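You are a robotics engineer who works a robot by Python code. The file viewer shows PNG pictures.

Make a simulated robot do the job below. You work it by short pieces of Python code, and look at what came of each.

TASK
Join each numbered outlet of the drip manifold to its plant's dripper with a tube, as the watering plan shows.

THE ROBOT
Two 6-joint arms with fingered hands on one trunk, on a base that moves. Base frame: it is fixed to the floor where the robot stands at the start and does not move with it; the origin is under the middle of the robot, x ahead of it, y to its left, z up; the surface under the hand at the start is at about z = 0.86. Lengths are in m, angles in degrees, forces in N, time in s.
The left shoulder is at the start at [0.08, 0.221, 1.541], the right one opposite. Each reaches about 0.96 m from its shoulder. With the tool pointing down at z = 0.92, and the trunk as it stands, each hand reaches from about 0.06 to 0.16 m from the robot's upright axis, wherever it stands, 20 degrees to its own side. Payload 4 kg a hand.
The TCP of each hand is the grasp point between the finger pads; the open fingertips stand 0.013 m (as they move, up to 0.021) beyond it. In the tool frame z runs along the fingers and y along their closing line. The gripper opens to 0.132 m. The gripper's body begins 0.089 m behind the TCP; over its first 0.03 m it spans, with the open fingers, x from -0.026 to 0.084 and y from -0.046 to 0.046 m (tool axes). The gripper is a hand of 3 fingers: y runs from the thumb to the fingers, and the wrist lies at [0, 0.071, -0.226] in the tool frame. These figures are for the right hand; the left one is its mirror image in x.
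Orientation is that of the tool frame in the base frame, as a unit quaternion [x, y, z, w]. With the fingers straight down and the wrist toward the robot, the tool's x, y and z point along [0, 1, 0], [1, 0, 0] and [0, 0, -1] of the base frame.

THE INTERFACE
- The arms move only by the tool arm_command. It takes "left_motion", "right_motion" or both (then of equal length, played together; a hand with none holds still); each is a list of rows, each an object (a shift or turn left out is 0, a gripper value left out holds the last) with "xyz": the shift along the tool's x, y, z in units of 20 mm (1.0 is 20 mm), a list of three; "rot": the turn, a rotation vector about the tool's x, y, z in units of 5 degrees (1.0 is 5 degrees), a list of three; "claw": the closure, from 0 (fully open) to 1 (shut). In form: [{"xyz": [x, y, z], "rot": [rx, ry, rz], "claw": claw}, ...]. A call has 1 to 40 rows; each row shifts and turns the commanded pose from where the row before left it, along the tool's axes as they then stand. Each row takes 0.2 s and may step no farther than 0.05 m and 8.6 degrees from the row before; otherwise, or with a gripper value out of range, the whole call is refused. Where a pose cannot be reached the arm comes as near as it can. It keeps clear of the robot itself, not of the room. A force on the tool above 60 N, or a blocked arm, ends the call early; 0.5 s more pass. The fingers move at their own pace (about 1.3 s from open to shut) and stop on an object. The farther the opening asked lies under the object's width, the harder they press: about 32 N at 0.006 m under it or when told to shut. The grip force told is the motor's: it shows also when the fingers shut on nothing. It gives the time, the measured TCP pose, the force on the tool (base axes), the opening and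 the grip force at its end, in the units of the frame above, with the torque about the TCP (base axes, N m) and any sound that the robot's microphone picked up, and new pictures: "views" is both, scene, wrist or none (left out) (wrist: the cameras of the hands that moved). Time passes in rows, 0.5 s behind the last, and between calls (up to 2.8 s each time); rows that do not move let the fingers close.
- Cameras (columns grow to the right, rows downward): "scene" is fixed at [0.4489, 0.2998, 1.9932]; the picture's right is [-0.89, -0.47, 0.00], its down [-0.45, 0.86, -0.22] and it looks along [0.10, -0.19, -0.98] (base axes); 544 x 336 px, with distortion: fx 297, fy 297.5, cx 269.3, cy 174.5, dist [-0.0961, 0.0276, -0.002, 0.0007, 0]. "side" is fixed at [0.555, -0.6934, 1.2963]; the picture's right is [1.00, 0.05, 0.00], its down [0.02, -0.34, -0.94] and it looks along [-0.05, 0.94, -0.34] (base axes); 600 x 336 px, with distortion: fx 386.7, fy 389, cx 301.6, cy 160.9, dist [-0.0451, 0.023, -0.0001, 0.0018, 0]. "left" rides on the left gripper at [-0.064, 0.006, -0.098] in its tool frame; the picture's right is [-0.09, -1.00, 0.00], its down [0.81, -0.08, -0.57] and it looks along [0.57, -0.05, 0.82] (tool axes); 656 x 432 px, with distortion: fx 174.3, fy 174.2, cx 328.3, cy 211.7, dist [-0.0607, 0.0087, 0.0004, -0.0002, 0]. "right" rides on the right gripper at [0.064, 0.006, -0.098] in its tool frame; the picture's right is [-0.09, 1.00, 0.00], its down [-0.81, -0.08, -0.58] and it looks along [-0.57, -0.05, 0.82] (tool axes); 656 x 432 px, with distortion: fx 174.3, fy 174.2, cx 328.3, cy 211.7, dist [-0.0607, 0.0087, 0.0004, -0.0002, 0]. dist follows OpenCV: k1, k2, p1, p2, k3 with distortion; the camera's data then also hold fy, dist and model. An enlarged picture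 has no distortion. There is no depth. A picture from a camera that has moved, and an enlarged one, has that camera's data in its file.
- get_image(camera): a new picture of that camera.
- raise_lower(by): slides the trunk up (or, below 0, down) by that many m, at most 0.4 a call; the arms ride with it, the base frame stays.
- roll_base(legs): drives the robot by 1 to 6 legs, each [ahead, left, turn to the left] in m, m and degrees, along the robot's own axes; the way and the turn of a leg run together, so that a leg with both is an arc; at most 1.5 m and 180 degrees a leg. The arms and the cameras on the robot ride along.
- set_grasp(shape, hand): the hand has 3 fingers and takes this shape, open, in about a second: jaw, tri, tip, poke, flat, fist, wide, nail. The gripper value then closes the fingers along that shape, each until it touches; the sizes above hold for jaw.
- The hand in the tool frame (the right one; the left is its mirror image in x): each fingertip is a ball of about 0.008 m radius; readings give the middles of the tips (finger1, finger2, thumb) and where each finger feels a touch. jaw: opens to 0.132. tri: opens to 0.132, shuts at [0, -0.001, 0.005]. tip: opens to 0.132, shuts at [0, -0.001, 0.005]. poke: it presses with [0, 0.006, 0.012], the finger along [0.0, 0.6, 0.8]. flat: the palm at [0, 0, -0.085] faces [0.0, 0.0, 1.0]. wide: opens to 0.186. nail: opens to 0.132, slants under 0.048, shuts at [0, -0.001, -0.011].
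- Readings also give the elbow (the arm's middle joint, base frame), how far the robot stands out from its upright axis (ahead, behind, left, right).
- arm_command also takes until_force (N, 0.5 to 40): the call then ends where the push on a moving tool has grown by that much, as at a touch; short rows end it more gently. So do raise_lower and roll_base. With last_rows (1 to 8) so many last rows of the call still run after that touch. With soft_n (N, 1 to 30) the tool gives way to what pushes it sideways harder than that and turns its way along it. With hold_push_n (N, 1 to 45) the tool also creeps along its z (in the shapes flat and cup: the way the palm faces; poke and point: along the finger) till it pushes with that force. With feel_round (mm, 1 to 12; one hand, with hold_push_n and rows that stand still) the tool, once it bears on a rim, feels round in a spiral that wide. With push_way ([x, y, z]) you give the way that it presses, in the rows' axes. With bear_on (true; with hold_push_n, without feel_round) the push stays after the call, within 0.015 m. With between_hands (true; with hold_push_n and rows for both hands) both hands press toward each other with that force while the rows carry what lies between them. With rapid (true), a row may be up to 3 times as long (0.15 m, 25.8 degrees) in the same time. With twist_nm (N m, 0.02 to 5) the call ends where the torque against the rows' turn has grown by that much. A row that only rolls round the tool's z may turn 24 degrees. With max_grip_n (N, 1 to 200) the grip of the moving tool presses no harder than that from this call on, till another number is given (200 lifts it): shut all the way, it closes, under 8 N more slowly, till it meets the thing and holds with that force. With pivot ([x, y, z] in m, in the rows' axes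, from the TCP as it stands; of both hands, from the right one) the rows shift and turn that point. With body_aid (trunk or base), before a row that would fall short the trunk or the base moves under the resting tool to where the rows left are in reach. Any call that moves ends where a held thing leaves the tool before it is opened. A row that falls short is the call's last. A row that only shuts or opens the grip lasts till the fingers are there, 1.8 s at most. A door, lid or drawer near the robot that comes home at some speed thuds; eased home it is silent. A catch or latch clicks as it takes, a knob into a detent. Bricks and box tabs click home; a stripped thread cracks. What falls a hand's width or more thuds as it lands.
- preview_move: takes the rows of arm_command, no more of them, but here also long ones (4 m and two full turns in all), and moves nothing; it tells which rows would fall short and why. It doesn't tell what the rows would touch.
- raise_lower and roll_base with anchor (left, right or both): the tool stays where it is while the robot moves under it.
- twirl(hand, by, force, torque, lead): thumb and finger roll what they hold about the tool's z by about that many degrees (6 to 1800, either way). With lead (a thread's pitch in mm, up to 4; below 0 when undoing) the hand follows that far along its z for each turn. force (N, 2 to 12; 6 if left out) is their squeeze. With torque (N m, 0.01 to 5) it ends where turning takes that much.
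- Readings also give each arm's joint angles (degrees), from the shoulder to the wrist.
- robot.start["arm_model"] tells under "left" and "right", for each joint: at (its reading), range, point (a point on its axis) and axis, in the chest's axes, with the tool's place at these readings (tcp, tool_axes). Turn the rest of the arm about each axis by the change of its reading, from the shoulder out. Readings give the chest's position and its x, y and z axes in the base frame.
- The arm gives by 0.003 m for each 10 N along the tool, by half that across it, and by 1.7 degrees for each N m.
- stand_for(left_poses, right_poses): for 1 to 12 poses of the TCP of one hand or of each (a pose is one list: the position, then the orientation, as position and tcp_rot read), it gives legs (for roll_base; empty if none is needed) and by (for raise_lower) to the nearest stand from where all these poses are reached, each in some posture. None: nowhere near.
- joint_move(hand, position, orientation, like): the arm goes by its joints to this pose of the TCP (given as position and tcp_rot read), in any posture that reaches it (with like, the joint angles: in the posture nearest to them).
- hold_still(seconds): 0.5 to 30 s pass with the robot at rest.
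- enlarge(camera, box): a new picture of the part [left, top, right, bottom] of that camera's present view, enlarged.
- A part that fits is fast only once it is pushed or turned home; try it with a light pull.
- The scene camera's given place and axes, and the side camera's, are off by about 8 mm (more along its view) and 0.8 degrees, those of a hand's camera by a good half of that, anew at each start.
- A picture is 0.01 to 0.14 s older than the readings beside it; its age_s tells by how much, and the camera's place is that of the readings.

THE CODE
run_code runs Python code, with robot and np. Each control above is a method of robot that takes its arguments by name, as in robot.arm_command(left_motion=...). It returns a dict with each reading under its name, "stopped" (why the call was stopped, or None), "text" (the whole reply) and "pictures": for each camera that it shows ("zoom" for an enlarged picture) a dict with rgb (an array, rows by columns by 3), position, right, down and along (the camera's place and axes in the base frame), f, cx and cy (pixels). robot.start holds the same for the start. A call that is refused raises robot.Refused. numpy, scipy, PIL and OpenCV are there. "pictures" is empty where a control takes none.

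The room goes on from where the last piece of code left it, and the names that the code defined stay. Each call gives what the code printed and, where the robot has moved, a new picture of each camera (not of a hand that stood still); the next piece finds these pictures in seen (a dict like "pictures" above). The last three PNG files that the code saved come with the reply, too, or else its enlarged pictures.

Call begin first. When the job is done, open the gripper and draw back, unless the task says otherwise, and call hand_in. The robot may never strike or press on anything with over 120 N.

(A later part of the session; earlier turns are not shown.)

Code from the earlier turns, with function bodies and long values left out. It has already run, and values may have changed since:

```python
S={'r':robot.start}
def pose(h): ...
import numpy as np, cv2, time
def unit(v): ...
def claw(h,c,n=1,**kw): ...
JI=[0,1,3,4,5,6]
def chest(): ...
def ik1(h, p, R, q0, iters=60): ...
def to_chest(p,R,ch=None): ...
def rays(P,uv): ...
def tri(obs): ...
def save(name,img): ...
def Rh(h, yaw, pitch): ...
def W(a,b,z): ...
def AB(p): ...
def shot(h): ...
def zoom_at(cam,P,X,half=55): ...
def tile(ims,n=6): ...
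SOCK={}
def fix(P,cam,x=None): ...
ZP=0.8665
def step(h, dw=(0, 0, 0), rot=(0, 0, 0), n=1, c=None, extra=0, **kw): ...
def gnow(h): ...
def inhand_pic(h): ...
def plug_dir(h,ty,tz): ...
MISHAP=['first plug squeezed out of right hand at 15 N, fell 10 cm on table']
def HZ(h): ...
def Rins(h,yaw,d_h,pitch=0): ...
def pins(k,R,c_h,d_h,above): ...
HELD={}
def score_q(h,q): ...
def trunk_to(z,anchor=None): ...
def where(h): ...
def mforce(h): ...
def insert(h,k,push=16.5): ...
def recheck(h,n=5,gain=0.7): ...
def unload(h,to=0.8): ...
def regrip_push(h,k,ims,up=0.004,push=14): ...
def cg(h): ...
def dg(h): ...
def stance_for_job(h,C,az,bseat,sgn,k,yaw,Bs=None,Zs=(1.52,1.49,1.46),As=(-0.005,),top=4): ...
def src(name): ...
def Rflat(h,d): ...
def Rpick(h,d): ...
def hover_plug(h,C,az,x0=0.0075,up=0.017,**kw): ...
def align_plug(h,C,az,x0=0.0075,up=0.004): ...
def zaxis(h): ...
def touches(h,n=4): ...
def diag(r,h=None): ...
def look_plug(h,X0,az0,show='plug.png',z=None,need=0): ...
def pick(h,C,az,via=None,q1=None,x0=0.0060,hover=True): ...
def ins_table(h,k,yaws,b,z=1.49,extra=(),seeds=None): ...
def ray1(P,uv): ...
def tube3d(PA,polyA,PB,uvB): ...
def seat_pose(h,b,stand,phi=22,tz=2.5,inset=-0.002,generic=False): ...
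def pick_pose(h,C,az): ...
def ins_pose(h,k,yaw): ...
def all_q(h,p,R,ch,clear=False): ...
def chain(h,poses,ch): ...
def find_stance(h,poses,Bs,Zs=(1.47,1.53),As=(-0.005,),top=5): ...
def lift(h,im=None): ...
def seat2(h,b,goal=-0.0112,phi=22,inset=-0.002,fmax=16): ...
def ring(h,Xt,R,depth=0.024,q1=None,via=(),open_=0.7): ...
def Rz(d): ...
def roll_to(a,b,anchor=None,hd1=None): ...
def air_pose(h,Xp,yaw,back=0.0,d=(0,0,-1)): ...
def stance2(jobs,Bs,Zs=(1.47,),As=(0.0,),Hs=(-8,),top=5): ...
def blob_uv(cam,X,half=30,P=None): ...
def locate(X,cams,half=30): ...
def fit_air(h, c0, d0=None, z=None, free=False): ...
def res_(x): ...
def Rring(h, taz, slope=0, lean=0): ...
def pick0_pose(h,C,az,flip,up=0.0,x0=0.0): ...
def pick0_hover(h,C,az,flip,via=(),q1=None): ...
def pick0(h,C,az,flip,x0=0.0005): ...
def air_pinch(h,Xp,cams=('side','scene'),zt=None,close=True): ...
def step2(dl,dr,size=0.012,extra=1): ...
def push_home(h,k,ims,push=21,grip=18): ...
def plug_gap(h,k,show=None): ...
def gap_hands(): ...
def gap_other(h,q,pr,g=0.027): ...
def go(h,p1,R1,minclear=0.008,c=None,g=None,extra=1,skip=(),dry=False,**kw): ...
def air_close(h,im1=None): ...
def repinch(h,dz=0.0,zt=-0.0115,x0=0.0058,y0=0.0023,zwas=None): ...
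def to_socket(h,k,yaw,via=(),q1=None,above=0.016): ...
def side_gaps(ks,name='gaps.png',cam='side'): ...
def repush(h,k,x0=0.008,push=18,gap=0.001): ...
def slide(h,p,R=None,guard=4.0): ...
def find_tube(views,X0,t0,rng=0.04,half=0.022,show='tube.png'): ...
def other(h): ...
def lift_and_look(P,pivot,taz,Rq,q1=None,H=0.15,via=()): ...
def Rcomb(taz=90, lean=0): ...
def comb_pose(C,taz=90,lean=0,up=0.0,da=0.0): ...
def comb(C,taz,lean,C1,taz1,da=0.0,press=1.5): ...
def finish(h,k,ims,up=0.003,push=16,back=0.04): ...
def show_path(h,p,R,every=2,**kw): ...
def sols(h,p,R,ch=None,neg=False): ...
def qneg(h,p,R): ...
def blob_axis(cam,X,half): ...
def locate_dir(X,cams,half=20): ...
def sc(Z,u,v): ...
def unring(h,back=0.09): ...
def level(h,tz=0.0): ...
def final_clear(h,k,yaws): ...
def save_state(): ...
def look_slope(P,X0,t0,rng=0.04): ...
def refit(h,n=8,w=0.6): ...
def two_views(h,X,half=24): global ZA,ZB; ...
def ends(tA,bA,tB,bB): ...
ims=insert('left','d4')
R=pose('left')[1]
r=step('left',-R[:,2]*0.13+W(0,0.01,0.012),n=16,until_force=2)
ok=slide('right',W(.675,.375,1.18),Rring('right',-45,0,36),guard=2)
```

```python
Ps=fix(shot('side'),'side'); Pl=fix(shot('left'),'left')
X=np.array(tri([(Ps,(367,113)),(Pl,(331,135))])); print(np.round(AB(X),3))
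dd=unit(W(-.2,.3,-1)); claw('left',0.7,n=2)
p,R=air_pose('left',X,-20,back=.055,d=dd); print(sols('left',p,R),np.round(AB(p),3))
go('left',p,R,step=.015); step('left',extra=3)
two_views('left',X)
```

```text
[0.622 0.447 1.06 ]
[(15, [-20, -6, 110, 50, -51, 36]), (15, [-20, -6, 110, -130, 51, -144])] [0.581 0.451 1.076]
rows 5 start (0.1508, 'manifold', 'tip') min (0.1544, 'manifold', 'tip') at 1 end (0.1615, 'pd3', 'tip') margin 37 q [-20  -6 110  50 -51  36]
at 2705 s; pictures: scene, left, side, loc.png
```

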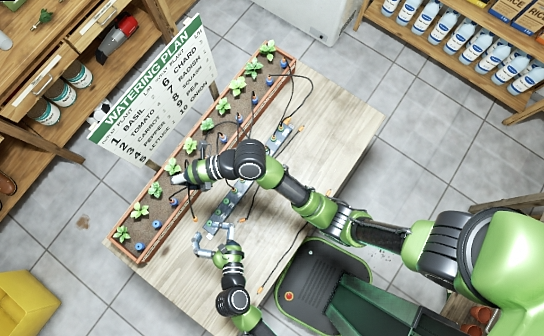

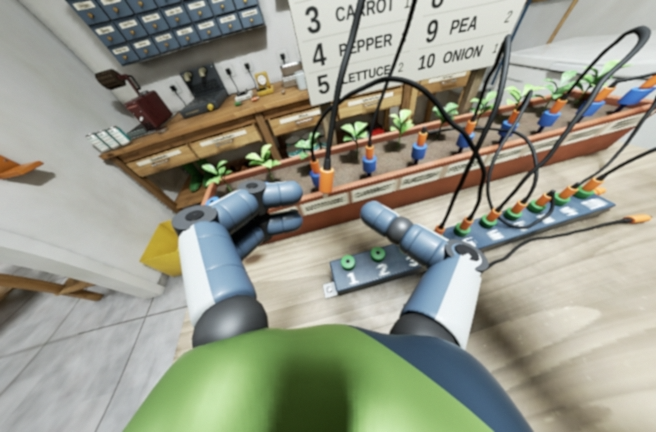

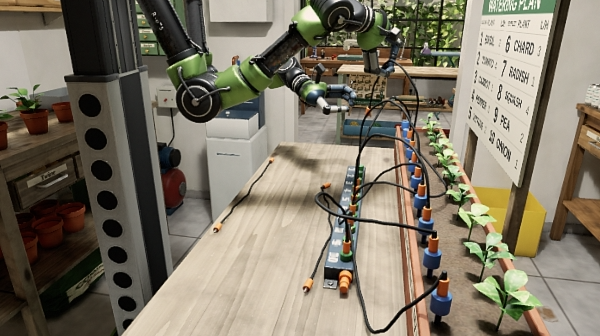

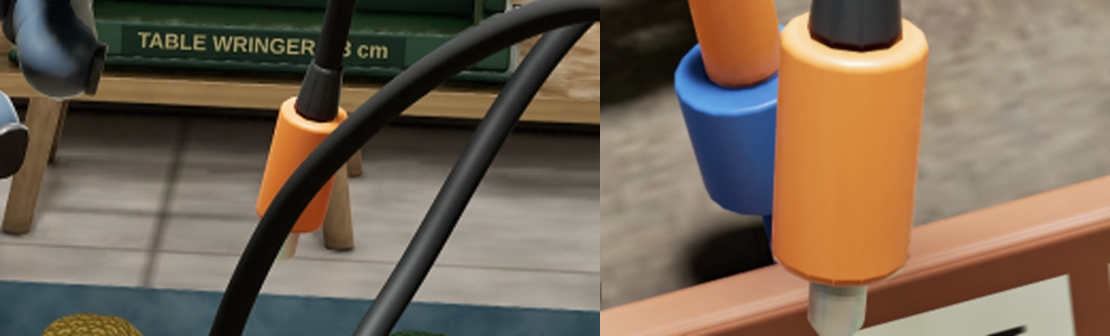

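```python
X,dd=ends((314,113),(291,216),(853,42),(840,258))
go('left',*air_pose('left',X,-18,back=.045,d=dd),step=.008,astep=3)
step('left',extra=3)
c,d=air_pinch('left',X,cams=None); refit('left')
```

```text
plug [0.6229 0.4477 1.0616] [-0.14  0.26 -0.95] len 21.8 tilt 17
rows 2 start (0.1593, 'o2', 'dj') min (0.1512, 'pd3', 'tip') at 2 end (0.1512, 'pd3', 'tip') margin 39 q [-21  -6 107  52 -45  33]
  air: c [ 5.   2.8 33. ] tilt y,z [0.3 0.5] [29, 37, 21] rms 0.52
  air: c [ 5.   2.8 33. ] tilt y,z [0.3 0.5] [29, 37, 21] rms 0.52
  air: c [  7.    1.6 -11.5] tilt y,z [-0.1 -0.3] [27, 40, 21] rms 0.53
  air: c [  6.8   1.6 -11.6] tilt y,z [-0.1 -0. ] [29, 40, 21] rms 0.55
  size says dz [ 0.  -0.1]
  air: c [  6.2   2.3 -11.5] tilt y,z [-0.2 -1. ] [27, 39, 21] rms 0.61
  light [[-11.0, 5.1, -10.6], [10.7, 6.1, -10.8], [0.0, -6.1, -10.6]]
  touches [[-11.0, 5.0, -10.9], [10.8, 7.2, -11.1], [-0.2, -5.1, -12.1]] axis z -11.4 gap 0.0058
  air: c [  6.4   0.5 -11.4] tilt y,z [-3.5 -2.4] [25, 14, 21] rms 0.56
  air: c [  6.2   0.5 -11.7] tilt y,z [-3.4 -2.1] [26, 14, 21] rms 0.54
  air: c [  6.2   0.5 -11.7] tilt y,z [-3.5 -2.1] [26, 14, 21] rms 0.59
  refit z -11.5 [-10.8, -10.8, -12.2] gap 0.0059
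at 2719 s; pictures: scene, left, side, air.png
```

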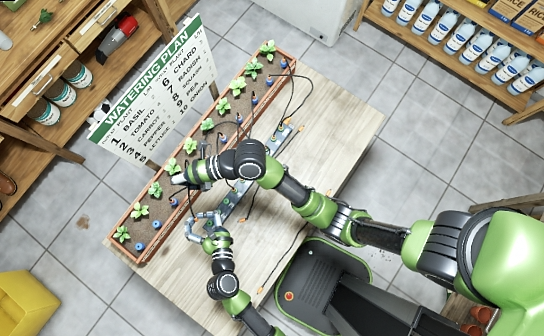

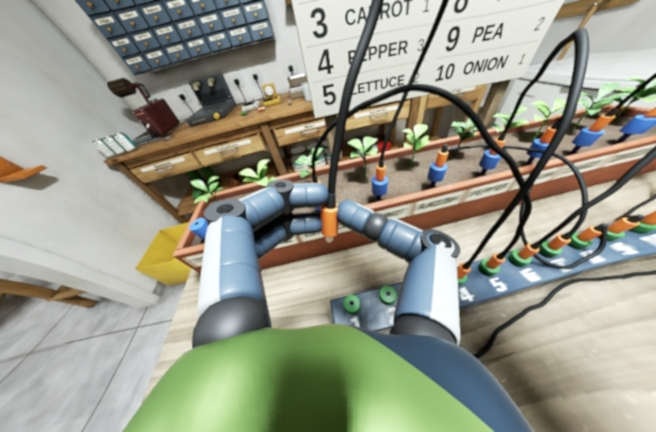

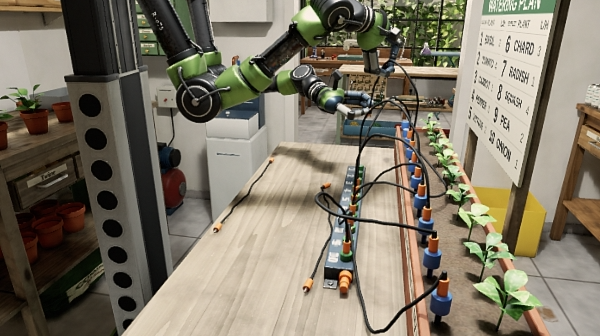

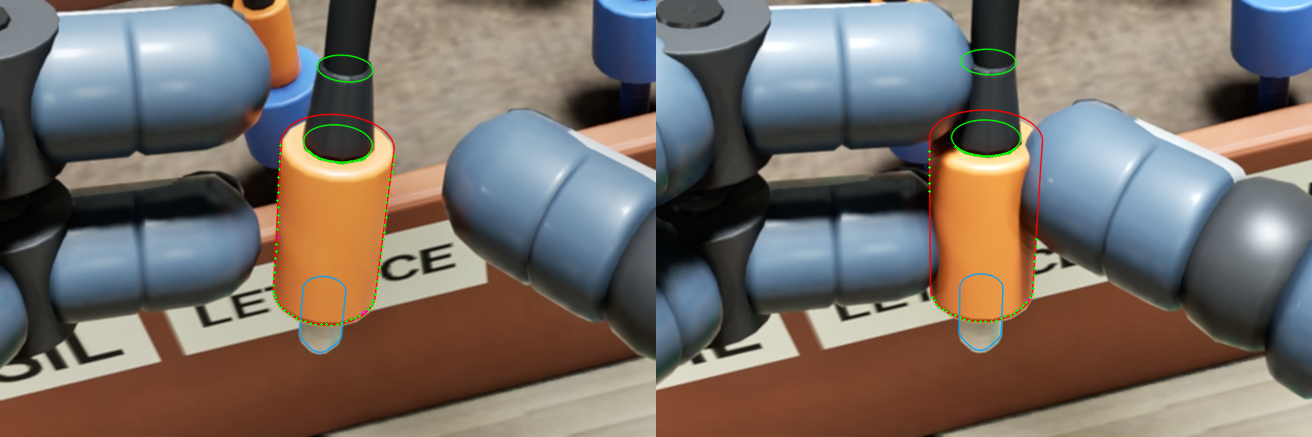

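```python
ok=slide('right',W(.675,.375,1.18),Rring('right',-48,0,15),guard=2)
unring('right'); diag(S['r'],'left')
claw('right',0.7,n=3)
go('right',W(.60,.12,1.28),Rh('right',-15,38))
refit('left'); level('left',1.5); final_clear('left','o3',(-13,))
c,d=HELD['left']; Ri=Rins('left',-13,d); ps=pins('o3',Ri,c,d,0.02)+W(-0.02,0.008,0)
go('left',ps,Ri,via=[W(.595,.39,1.0)],step=0.012,astep=3.5,N=80); diag(S['r'],'left')
```

```text
slide None [-0.3 -0.   0. ] [0.674 0.375 1.179] []
  unring None [-0.1, 0.0, 0.3]
  unring None [-0.2, 0.3, 0.0]
   F [-0.1  0.1 -0.2] grip 11.8 gap 0.0058 tips [[-11.4, 11.2, -10.8], [11.6, 11.8, -11.8], [0.2, -11.2, -13.4]] [[-11.0, 5.6, -11.2], [10.6, 6.8, -10.7], [-0.2, -4.2, -12.5]]
rows 12 start (0.2253, 'sign', 'mj') min (0.1908, 'table', 'elbow') at 12 end (0.1908, 'table', 'elbow') margin 10 q [  29   16  137   53 -104   93]
  air: c [  6.1   0.5 -11.8] tilt y,z [-3.5 -2. ] [26, 14, 21] rms 0.59
  refit z -11.5 [-10.9, -11.1, -12.0] gap 0.0058
-13 [(19, [-36, 13, 49, -35, 29, 119]), (19, [-36, 13, 49, 145, -29, -61])] [(-0.0035, 'o3', 'tip'), (-0.0031, 'o2', 'dj'), (0.003, 'po4', 'dj'), (0.007, 'o4', 'dj')]
rows 14 start (0.1061, 'pd3', 'tip') min (0.0256, 'po4', 'dj') at 14 end (0.0256, 'po4', 'dj') margin 29 q [-37   5  66 135 -21 -50]
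   F [-0.1 -0.   0. ] grip 12.3 gap 0.0058 tips [[-11.4, 11.2, -10.8], [11.6, 11.8, -11.8], [0.2, -11.2, -13.4]] [[-11.1, 4.3, -11.1], [11.5, 7.0, -11.7], [-0.2, -6.7, -12.3]]
at 2744 s; pictures: scene, right, left, side, 4191_zoom.png
```

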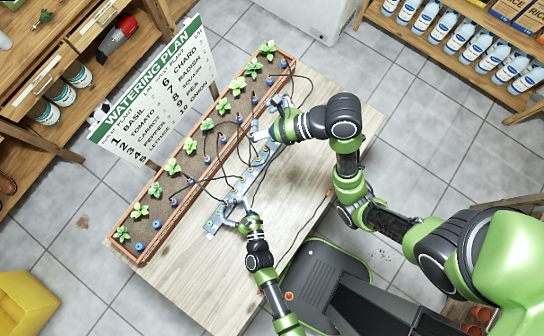

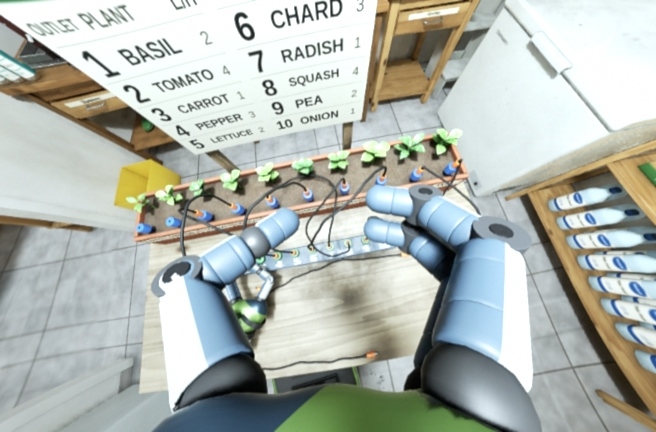

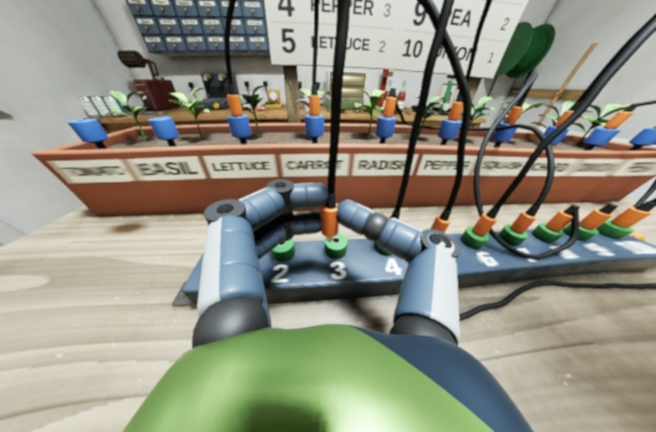

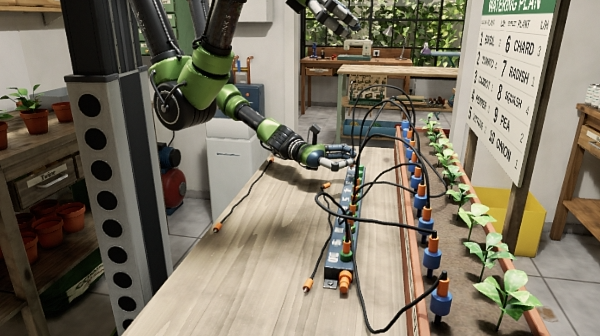

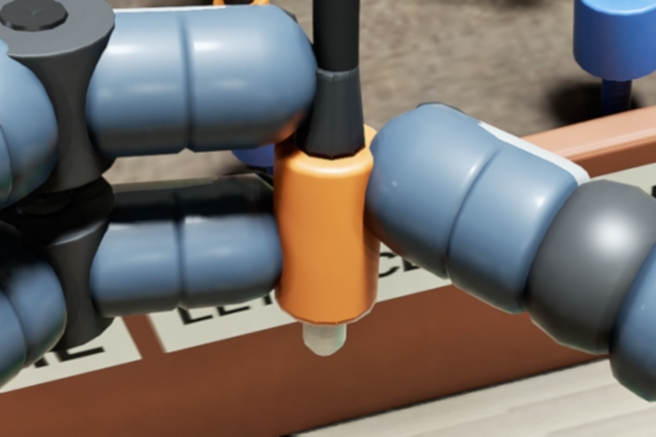

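```python
refit('left'); level('left',1.5)
c,d=HELD['left']; Ri=Rins('left',-13,d); go('left',pins('o3',Ri,c,d,0.016),Ri,step=0.012,astep=3.5,minclear=0.002)
ims=insert('left','o3')
```

```text
air: c [  6.4   0.5 -11.4] tilt y,z [-3.6 -2.9] [27, 13, 21] rms 0.59
  refit z -11.6 [-11.0, -10.9, -12.2] gap 0.0058
rows 2 start (0.0255, 'po4', 'dj') min (0.0053, 'po4', 'dj') at 2 end (0.0053, 'po4', 'dj') margin 27 q [-37   9  60 137 -23 -52]
  hole-tip (a,b,z) mm [  1.56  -1.02 -17.13] hole-known [-1.01  0.61] rad 3.99 rms 0.02 ok lean [ 0.2 -0. ]
  hole-tip (a,b,z) mm [ 0.16  0.91 -8.43] hole-known [1.16 0.58] rad 4.02 rms 0.02 ok lean [-0.2  0.6]
  hole-tip (a,b,z) mm [ 0.26  0.04 -5.01] hole-known [ 0.76 -0.59] rad 3.99 rms 0.06 ok lean [-0.2  0.4]
  first touch: depth 2.6 mm [-1.6, -0.3, -0.1] [-0.03, 0.03, 0.05] []
at 2759 s; pictures: scene, left, side, ins.png
```

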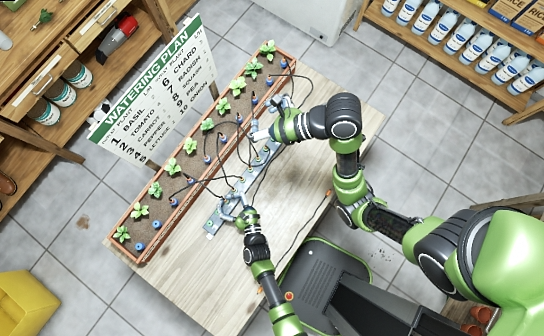

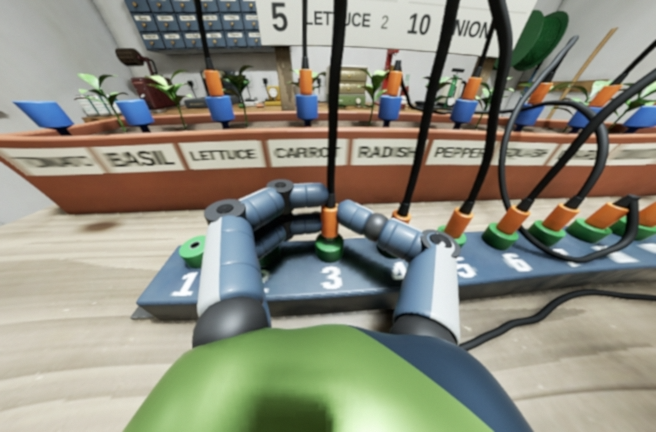

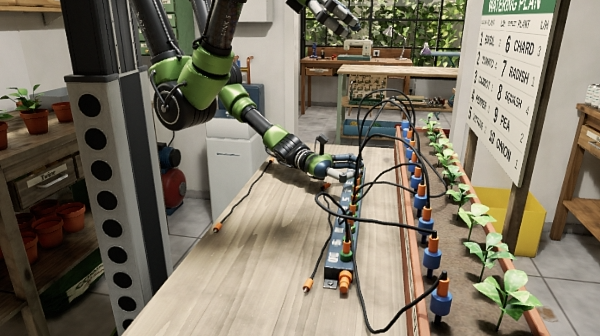

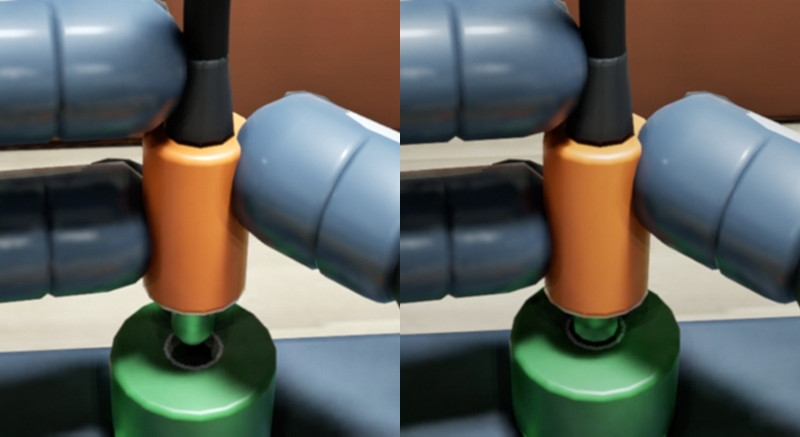

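```python
step('left',[-0.0005,0,0],extra=1)
ok=push_home('left','o3',ims); print(ok)
if ok: finish('left','o3',ims)
```

```text
pushed: depth 7.4 mm [-3.0, 3.1, 4.0] [0.07, 0.09, 0.01] [] stopped in row 17 (left hand): the force on the tool changed by as muc
False
at 2764 s; pictures: scene, left, side, ins.png
```

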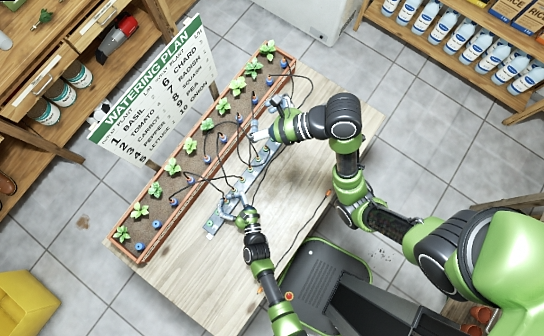

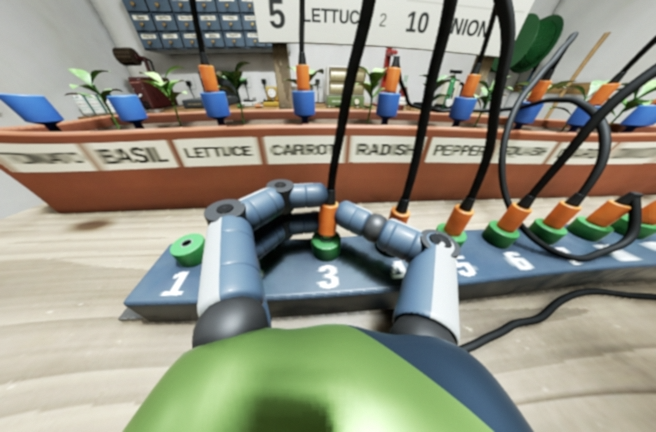

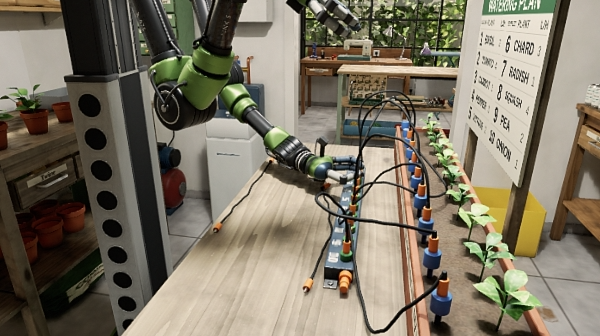

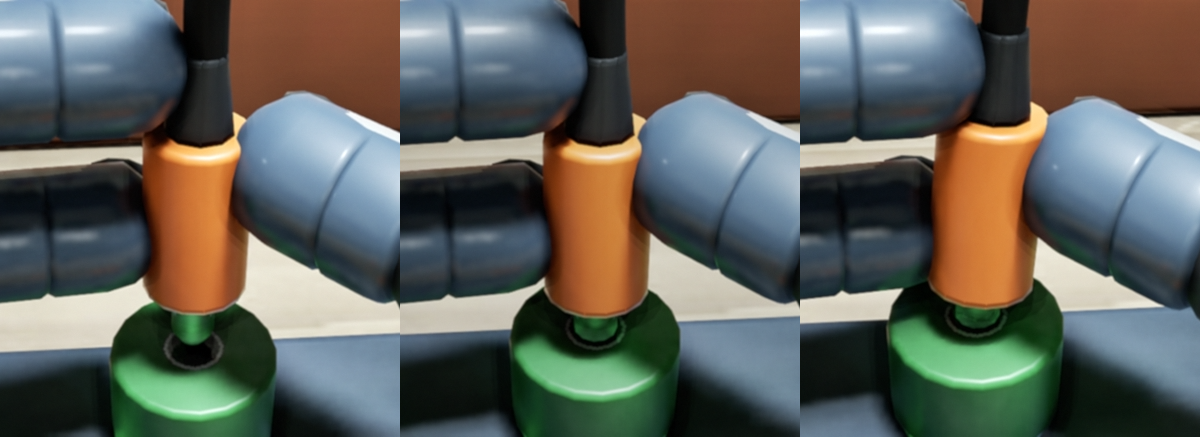

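```python
print(unload('left',to=1.2)); diag(S['r'],'left')
t=touches('left',5); print(t)
c,d,im=fit_air('left',np.array([0.003,0,-0.0115]),plug_dir('left',-0.06,-0.05)); save('air.png',im)
pc,Rc=where('left'); print('tip-socket',np.round(AB(pc+Rc@(c+d*0.0203)-SOCK['o3'])*1000,1),'lean',np.round(np.degrees(AB(Rc@d)[:2]),1), 'hand z',np.round(AB(Rc[:,2]),3))
Ps=fix(shot('side'),'side'); Pr=fix(shot('right'),'right'); Pc=fix(shot('scene'),'scene')
save('a.png',tile([cv2.resize(zoom_at('side',Ps,W(.56,.35,.91),30)['rgb'],(600,336)),cv2.resize(zoom_at('scene',Pc,W(.59,.34,.92),18)['rgb'],(600,336))],2))
```

```text
[-1.82  0.25  0.05]
   F [-1.8 -0.   0. ] grip 18.3 gap 0.0068 tips [[-11.4, 11.2, -10.8], [12.6, 12.4, -10.2], [0.1, -9.9, -13.8]] [[-11.6, 4.5, -11.2], [11.0, 7.5, -10.8], [-0.3, -5.6, -13.3]]
[[-10.9   4.6 -10.8]
 [ 11.1   8.2 -11. ]
 [ -0.3  -5.  -13.1]]
  air: c [  5.6   1.7 -11.5] tilt y,z [ -0.6 -10.1] [26, 12, 19] rms 0.65
tip-socket [ 0.1  0.6 -5.1] lean [-11.   4.] hand z [ 0.996 -0.087 -0.023]
at 2768 s; pictures: scene, side, air.png, a.png
```

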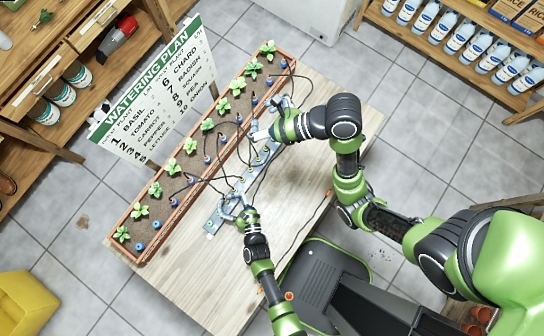

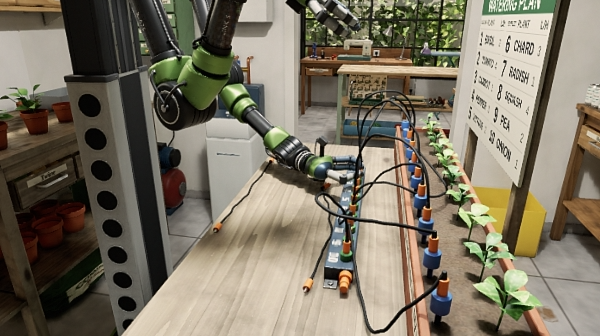

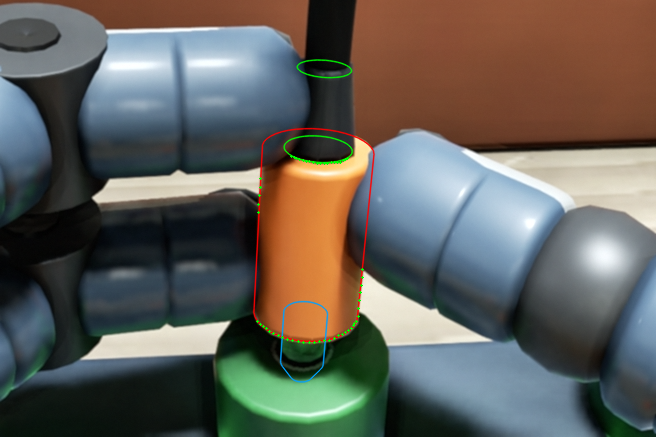

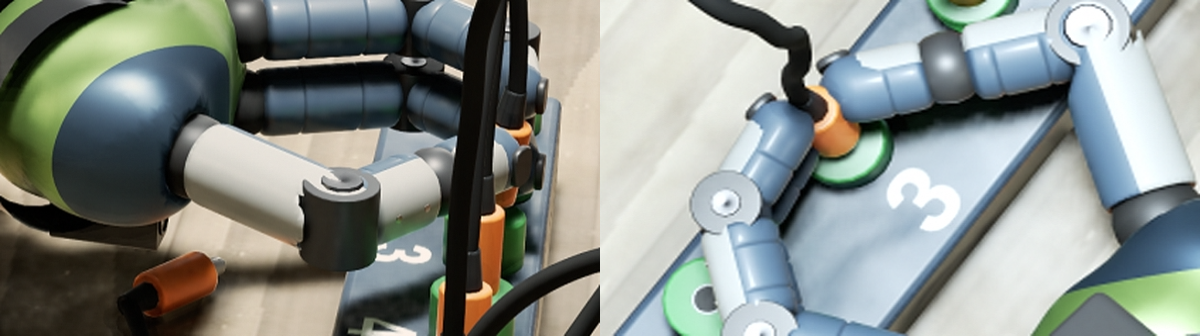

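```python
claw('left',1.0,n=2,max_grip_n=12)
for i in range(3):
    step('left',W(-0.0014,0.0003,-0.0002),n=2,extra=2); F=AB(mforce('left'))
    c,d,im=fit_air('left',np.r_[c[:2],-0.0115],d); pc,Rc=where('left'); print(F,'tip-socket',np.round(AB(pc+Rc@(c+d*0.0203)-SOCK['o3'])*1000,1),'lean',np.round(np.degrees(AB(Rc@d)[:2]),1))
save('air.png',im); print(touches('left',5))
```

```text
air: c [  4.6   1.5 -11.5] tilt y,z [-0.7 -7.5] [29, 11, 19] rms 0.62
[-0.9458  0.5545 -0.26  ] tip-socket [-0.8  0.4 -4.2] lean [-8.4  3.7]
  air: c [  4.4   1.4 -11.5] tilt y,z [-0.8 -6.1] [28, 13, 19] rms 0.54
[ 1.6984 -0.0152  0.4   ] tip-socket [-0.8  0.4 -4. ] lean [-7.1  3.5]
  air: c [  3.9   1.5 -11.5] tilt y,z [-0.1 -4.5] [26, 11, 18] rms 0.47
[2.0312 0.5664 1.94  ] tip-socket [-0.8  0.7 -3. ] lean [-5.4  4. ]
[[-10.2   5.   -9.8]
 [ 11.    7.8 -10. ]
 [ -0.1  -4.8 -12.2]]
at 2773 s; pictures: scene, side, air.png
```

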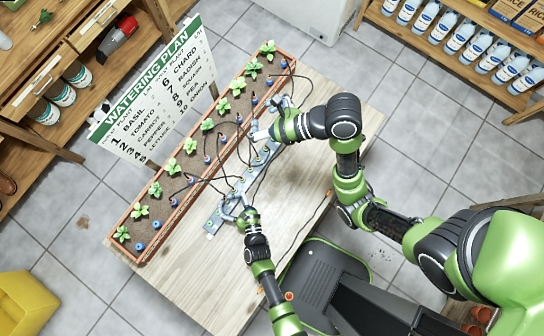

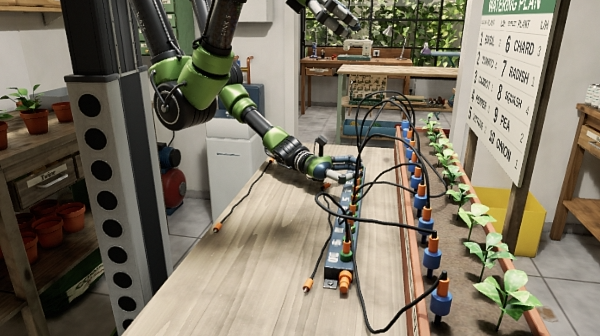

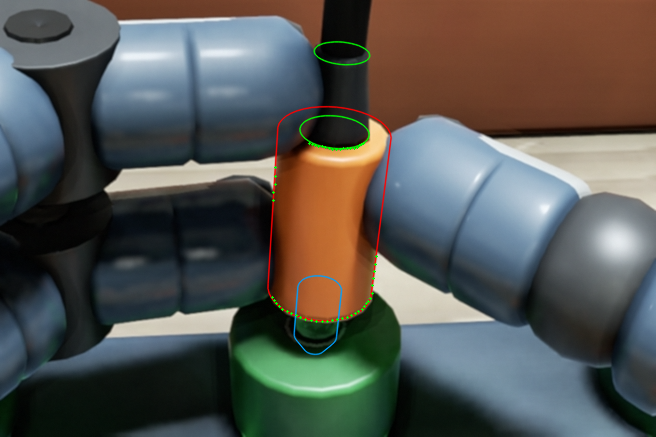

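```python
step('left',W(0.0009,0,-0.0003),n=2,extra=2); print(AB(mforce('left')))
claw('left',0.87,n=4,max_grip_n=3); step('left',extra=4); print(gnow('left'),AB(mforce('left')))
pc,Rc=where('left'); c0=Rc.T@(SOCK['o3']+[0,0,0.0165]-pc); print(np.round(c0*1000,1))
c,d,im=fit_air('left',c0,plug_dir('left',0,-0.08)); cf,df,_=fit_air('left',c,d,free=True); save('air.png',im)
for cc,d_ in ((c,d),(cf,df)): print('tip-socket',np.round(AB(pc+Rc@(cc+d_*0.0203)-SOCK['o3'])*1000,1),'lean',np.round(np.degrees(AB(Rc@d_)[:2]),1))
Pc=fix(shot('scene'),'scene'); Ps=fix(shot('side'),'side')
save('a.png',tile([cv2.resize(zoom_at('side',Ps,W(.61,.343,.925),14)['rgb'],(600,336)),cv2.resize(zoom_at('scene',Pc,W(.61,.343,.92),12)['rgb'],(600,336))],2))
```

```text
[ 1.4279 -0.6084  2.46  ]
0.0178 [-0.1615 -0.073  -0.08  ]
[  2.1   1.9 -13. ]
  air: c [  1.9   1.  -13. ] tilt y,z [-0.6 -1.3] [29, 27, 21] rms 0.51
  air: c [  3.4   0.9 -11.3] tilt y,z [-0.5 -3.2] [29, 35, 21] rms 0.48
tip-socket [-0.9  0.3 -3.6] lean [-2.4  3.2]
tip-socket [ 0.1  0.1 -5.1] lean [-4.2  3.4]
at 2777 s; pictures: scene, left, side, air.png, a.png
```

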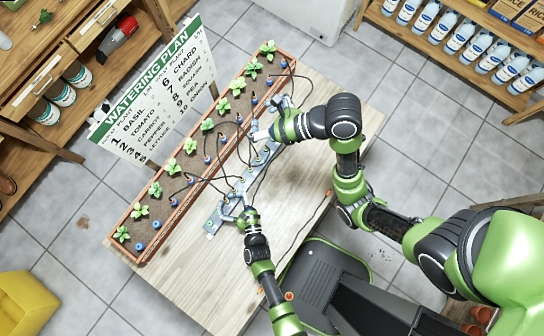

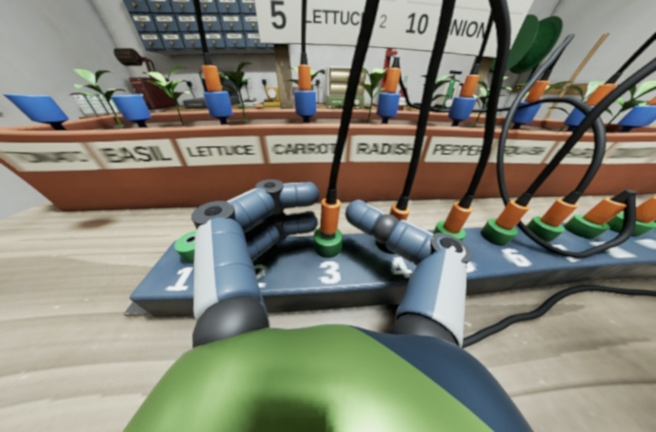

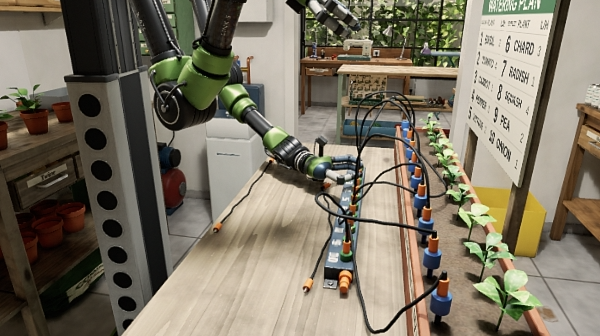

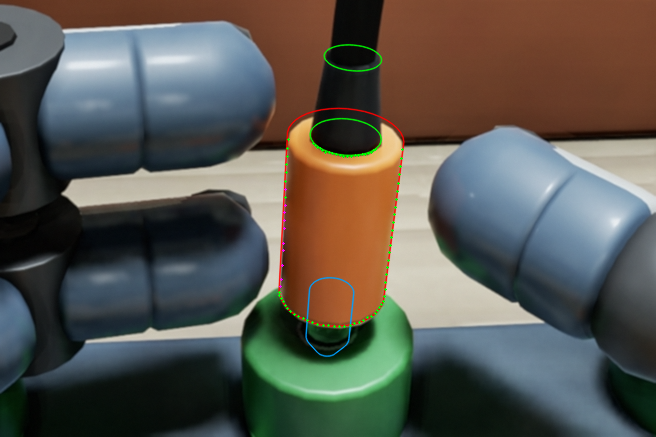

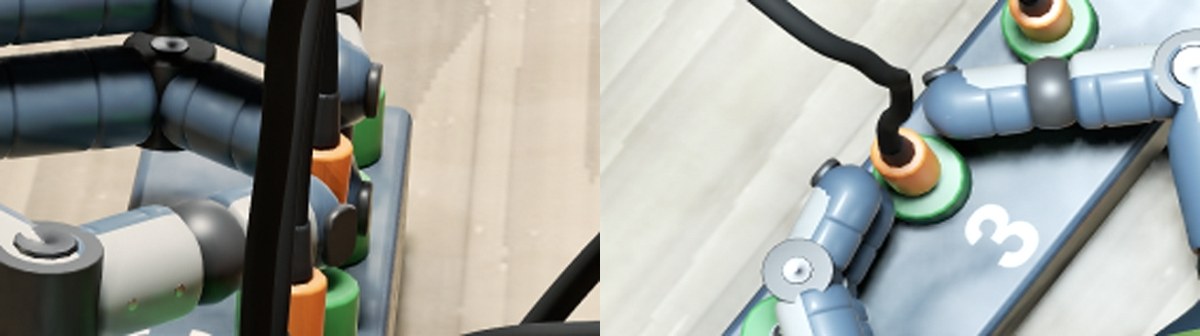

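```python
R=pose('left')[1]; step('left',R@np.array([-0.0042,-0.0003,-0.0003]),n=3,extra=3)
pc,Rc=where('left'); c,d,im=fit_air('left',np.array([0.007,0.001,-0.0116]),d); cf,df,_=fit_air('left',c,d,free=True)
print('socket says',np.round(Rc.T@(SOCK['o3']+[0,0,0.016]-pc)*1000,1))
c,d=air_close('left',im); print(AB(mforce('left')))
step('left',extra=2); pc,Rc=where('left'); print(AB(mforce('left')),'tip-socket',np.round(AB(pc+Rc@(c+d*0.0203)-SOCK['o3'])*1000,1),'lean',np.round(np.degrees(AB(Rc@d)[:2]),1))
```

```text
air: c [  6.8   2.  -11.6] tilt y,z [-0.5 -2. ] [29, 31, 21] rms 0.45
  air: c [  7.7   1.9 -10.6] tilt y,z [-0.5 -2.9] [29, 31, 21] rms 0.43
socket says [  7.6   2.9 -13. ]
  light [[-11.3, 4.1, -11.2], [11.7, 7.0, -11.4], [0.2, -6.3, -11.8]]
  touches [[-11.1, 4.0, -12.3], [11.9, 6.7, -12.2], [-0.2, -5.2, -12.9]] axis z -13.6 gap 0.0073
  air: c [  6.3   1.2 -13.6] tilt y,z [0.9 1.2] [29, 15, 21] rms 0.44
  air: c [  6.4   1.1 -13.5] tilt y,z [0.9 1.2] [29, 16, 21] rms 0.50
[ 0.3197 -0.4097  0.98  ]
[0.579  0.1919 0.66  ] tip-socket [-0.2 -0.7 -2.7] lean [0.3 4.5]
at 2785 s; pictures: scene, left, side, air.png
```

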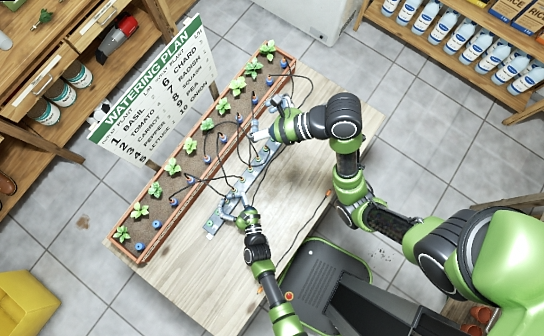

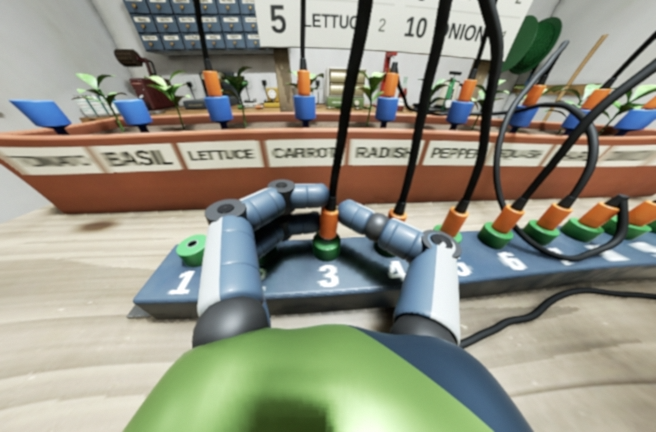

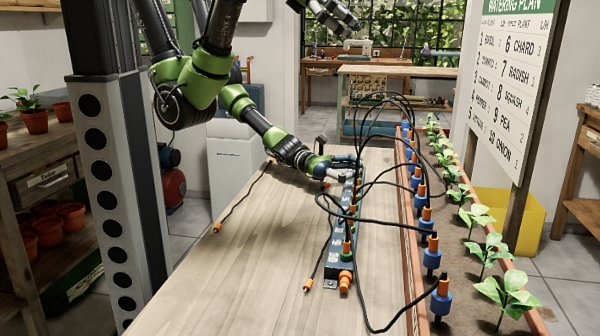

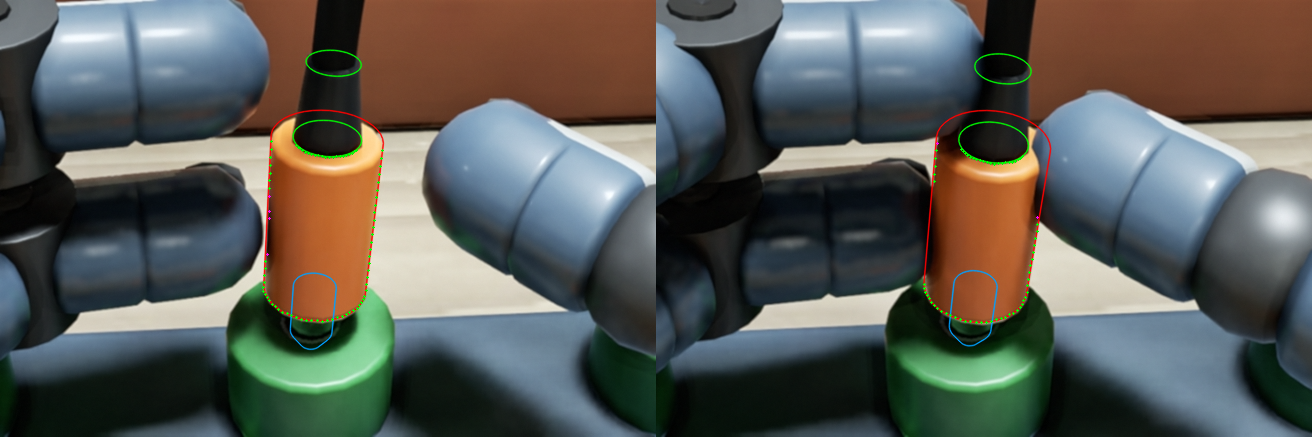

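```python
step('left',W(0,0.0012,-0.0003),n=2,extra=2); print(AB(mforce('left')))
c,d,im=fit_air('left',np.r_[c[:2],-0.0128],d); HELD['left']=(c,d); pc,Rc=where('left'); print('tip-socket',np.round(AB(pc+Rc@(c+d*0.0203)-SOCK['o3'])*1000,1),'lean',np.round(np.degrees(AB(Rc@d)[:2]),1))
ims=[inhand_pic('left')['rgb']]
ok=push_home('left','o3',ims); print(ok)
if ok: finish('left','o3',ims)
```

```text
[ 0.5849 -1.0795  1.35  ]
  air: c [  7.    0.8 -12.8] tilt y,z [-0.3  0.6] [29, 17, 21] rms 0.38
tip-socket [ 0.1  1.  -4. ] lean [-0.4  3.4]
  pushed: depth 10.9 mm [-1.9, 4.0, 5.9] [0.03, 0.04, -0.05] ['heard: snap'] stopped in row 21 (left hand): the force on the tool changed by as muc
True
  pull [-0.73  0.5  -2.89] []
  plug in tool [  9.7   3.9 -14.4]
  regrip [[-10.8, 5.5, -11.4], [12.2, 8.0, -10.8], [0.1, -5.1, -11.8]]
  second push [] stopped in row 12 (left hand): the force on the tool changed
  left at [0.29 2.58 2.84]
  back None [0.5, 0.1, 0.4] []
at 2810 s; pictures: scene, left, side, ins.png
```

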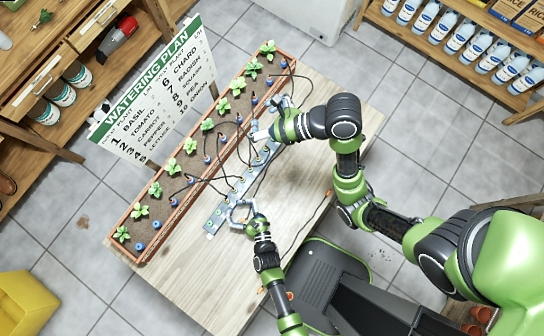

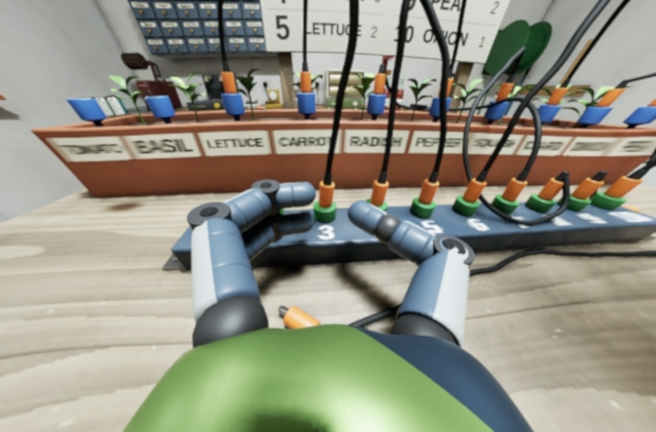

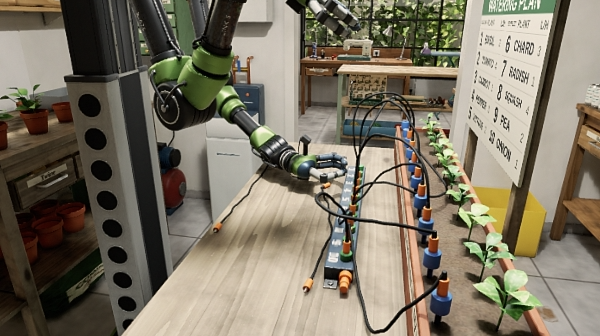

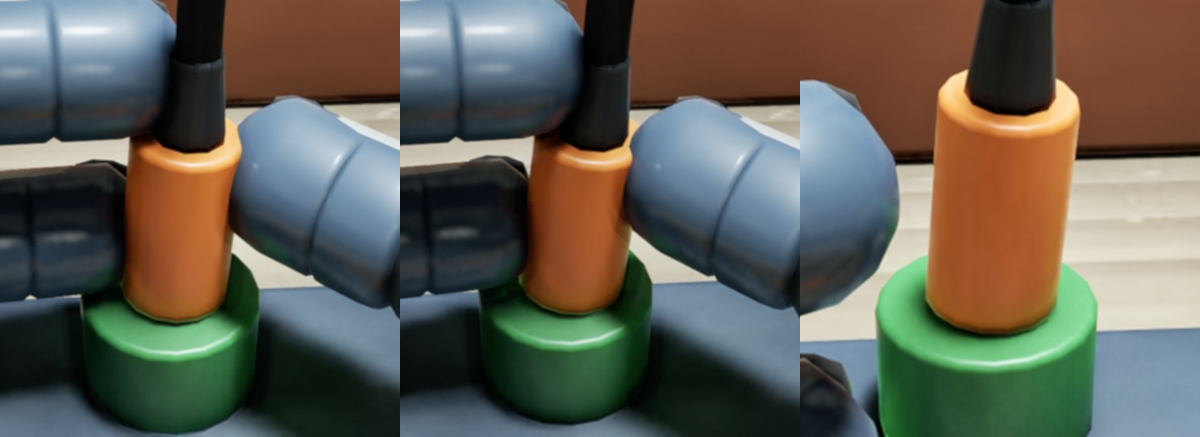

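```python
MISHAP.append("o3's plug did not snap at the first push (tipped in the fingers); regripped in the hole and pushed home"); save_state()
R=pose('left')[1]; r=step('left',-R[:,2]*0.015+W(0,0.02,0.06),n=10,until_force=2.5); print(r['stopped'])
go('left',W(.53,.64,1.10),Rh('left',-5,40),via=[W(.54,.46,1.03)])
C=W(.322,.53,ZP); az=np.radians(90-7.95)
def sols2(h,p,R,ch):
    out=[]
    for j6 in (-150,0,150):
        q,e=ik1(h,*to_chest(p,R,ch),np.array([0,5,0,85,0,-60,j6],float))
        if e<1e-3 and score_q(h,q)>0:
            t=(round(score_q(h,q)),np.round(q[JI]).astype(int).tolist())
            if t not in out: out.append(t)
    return out
for a in (-0.05,-0.1,-0.15):
 for b in (.3,.4,.5):
    z=1.54; ch=(W(a,b,z),Rz(0))
    print(a,b,z,'F',sols2('left',*pick0_pose('left',C,az,False,0.0),ch),' T',sols2('left',*pick0_pose('left',C,az,True,0.0),ch))
```

```text
None
rows 16 start (0.058, 'po3', 'tip') min (0.069, 'table', 'wrist') at 1 end (0.2272, 'planter', 'tip') margin 20 q [  6  -6 127  48 -82  71]
-0.05 0.3 1.54 F []  T []
-0.05 0.4 1.54 F []  T [(4, [-29, -15, 97, -19, -46, -150])]
-0.05 0.5 1.54 F []  T [(9, [-46, -7, 90, -29, -53, -131])]
-0.1 0.3 1.54 F []  T []
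-0.1 0.4 1.54 F []  T [(12, [-26, -8, 91, -16, -45, -155])]
-0.1 0.5 1.54 F [(2, [-32, 21, 55, 17, -113, 25])]  T [(14, [-41, -1, 84, -27, -51, -136])]
-0.15 0.3 1.54 F []  T []
-0.15 0.4 1.54 F [(2, [-19, 24, 49, 8, -113, 12])]  T [(14, [-23, 0, 83, -14, -45, -158])]
-0.15 0.5 1.54 F [(9, [-30, 32, 36, 14, -106, 21]), (9, [-30, 32, 37, 14, -106, 21])]  T [(18, [-37, 6, 76, -25, -48, -140])]
at 2817 s; pictures: scene, left, side
```

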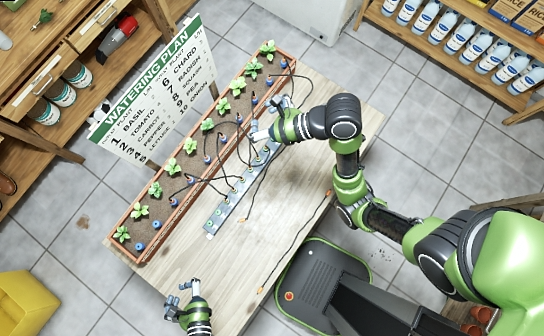

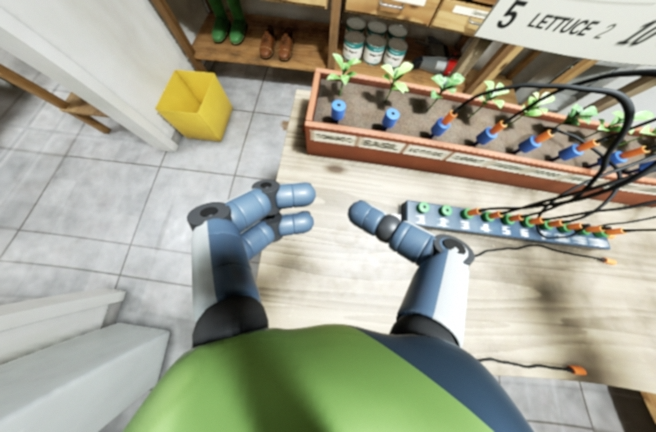

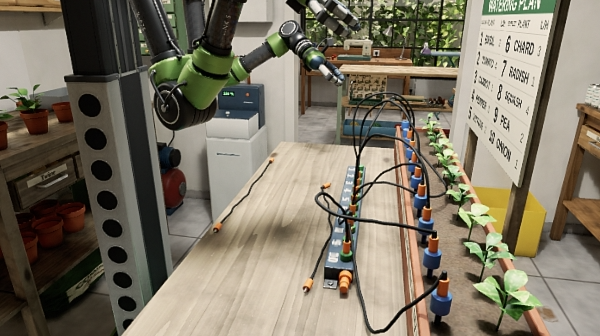

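```python
Pc=fix(shot('scene'),'scene'); o=np.array(Pc['position'])
for uv in ((470,208),(468,262),(440,300),(430,330)):
    r=rays(Pc,np.array([uv],float))[0]
    print(uv,[np.round(AB(o+r*(z-o[2])/r[2]),2).tolist() for z in (0,0.3,0.9)])
print(S['r']['stands out'])
```

```text
(470, 208) [[-0.61, -0.6, 0.0], [-0.46, -0.46, 0.3], [-0.16, -0.17, 0.9]]
(468, 262) [[-0.78, -0.27, 0.0], [-0.6, -0.18, 0.3], [-0.25, 0.01, 0.9]]
(440, 300) [[-0.74, 0.05, 0.0], [-0.57, 0.09, 0.3], [-0.22, 0.19, 0.9]]
(430, 330) [[-0.78, 0.24, 0.0], [-0.6, 0.26, 0.3], [-0.25, 0.3, 0.9]]
[0.573, 0.29, 0.311, 0.437]
at 2817 s; pictures: none, as the robot has not moved
```

```python
trunk_to(1.54); roll_to(-0.10,.48,hd1=0)
ph,Rhi=pick0_pose('left',C+W(0.07,0.02,0),az+.2,True,0.12); print(sols2('left',ph,Rhi,chest()))
go('left',ph,Rhi,q1=qneg('left',ph,Rhi),via=[W(.43,.64,1.08)],astep=7.5,N=90)
C,az,q=pick0_hover('left',C,az,True)
C2,az2,q2,_=look_plug('left',C,az+np.pi,show='b.png'); print(np.round(AB(C2),4),np.degrees(az2)+7.95,q2)
```

```text
base [-0.098  0.479] 0.0 None
[(23, [-32, 4, 98, -23, -69, -143])]
rows 45 start (0.2872, 'table', 'dj') min (0.1198, 'table', 'tip') at 45 end (0.1198, 'table', 'tip') margin 20 q [ -32    4   99  -23  -70 -143]
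rows 6 start (0.1208, 'table', 'tip') min (0.0198, 'table', 'tip') at 6 end (0.0198, 'table', 'tip') margin 29 q [ -38   -5   92  -24  -53 -141]
  plug [0.3227 0.5305 0.8665] az 82.2 q 58
[0.3227 0.5307 0.8665] 270.2018725394206 67
at 2833 s; pictures: scene, right, left, side, plug.png, b.png
```

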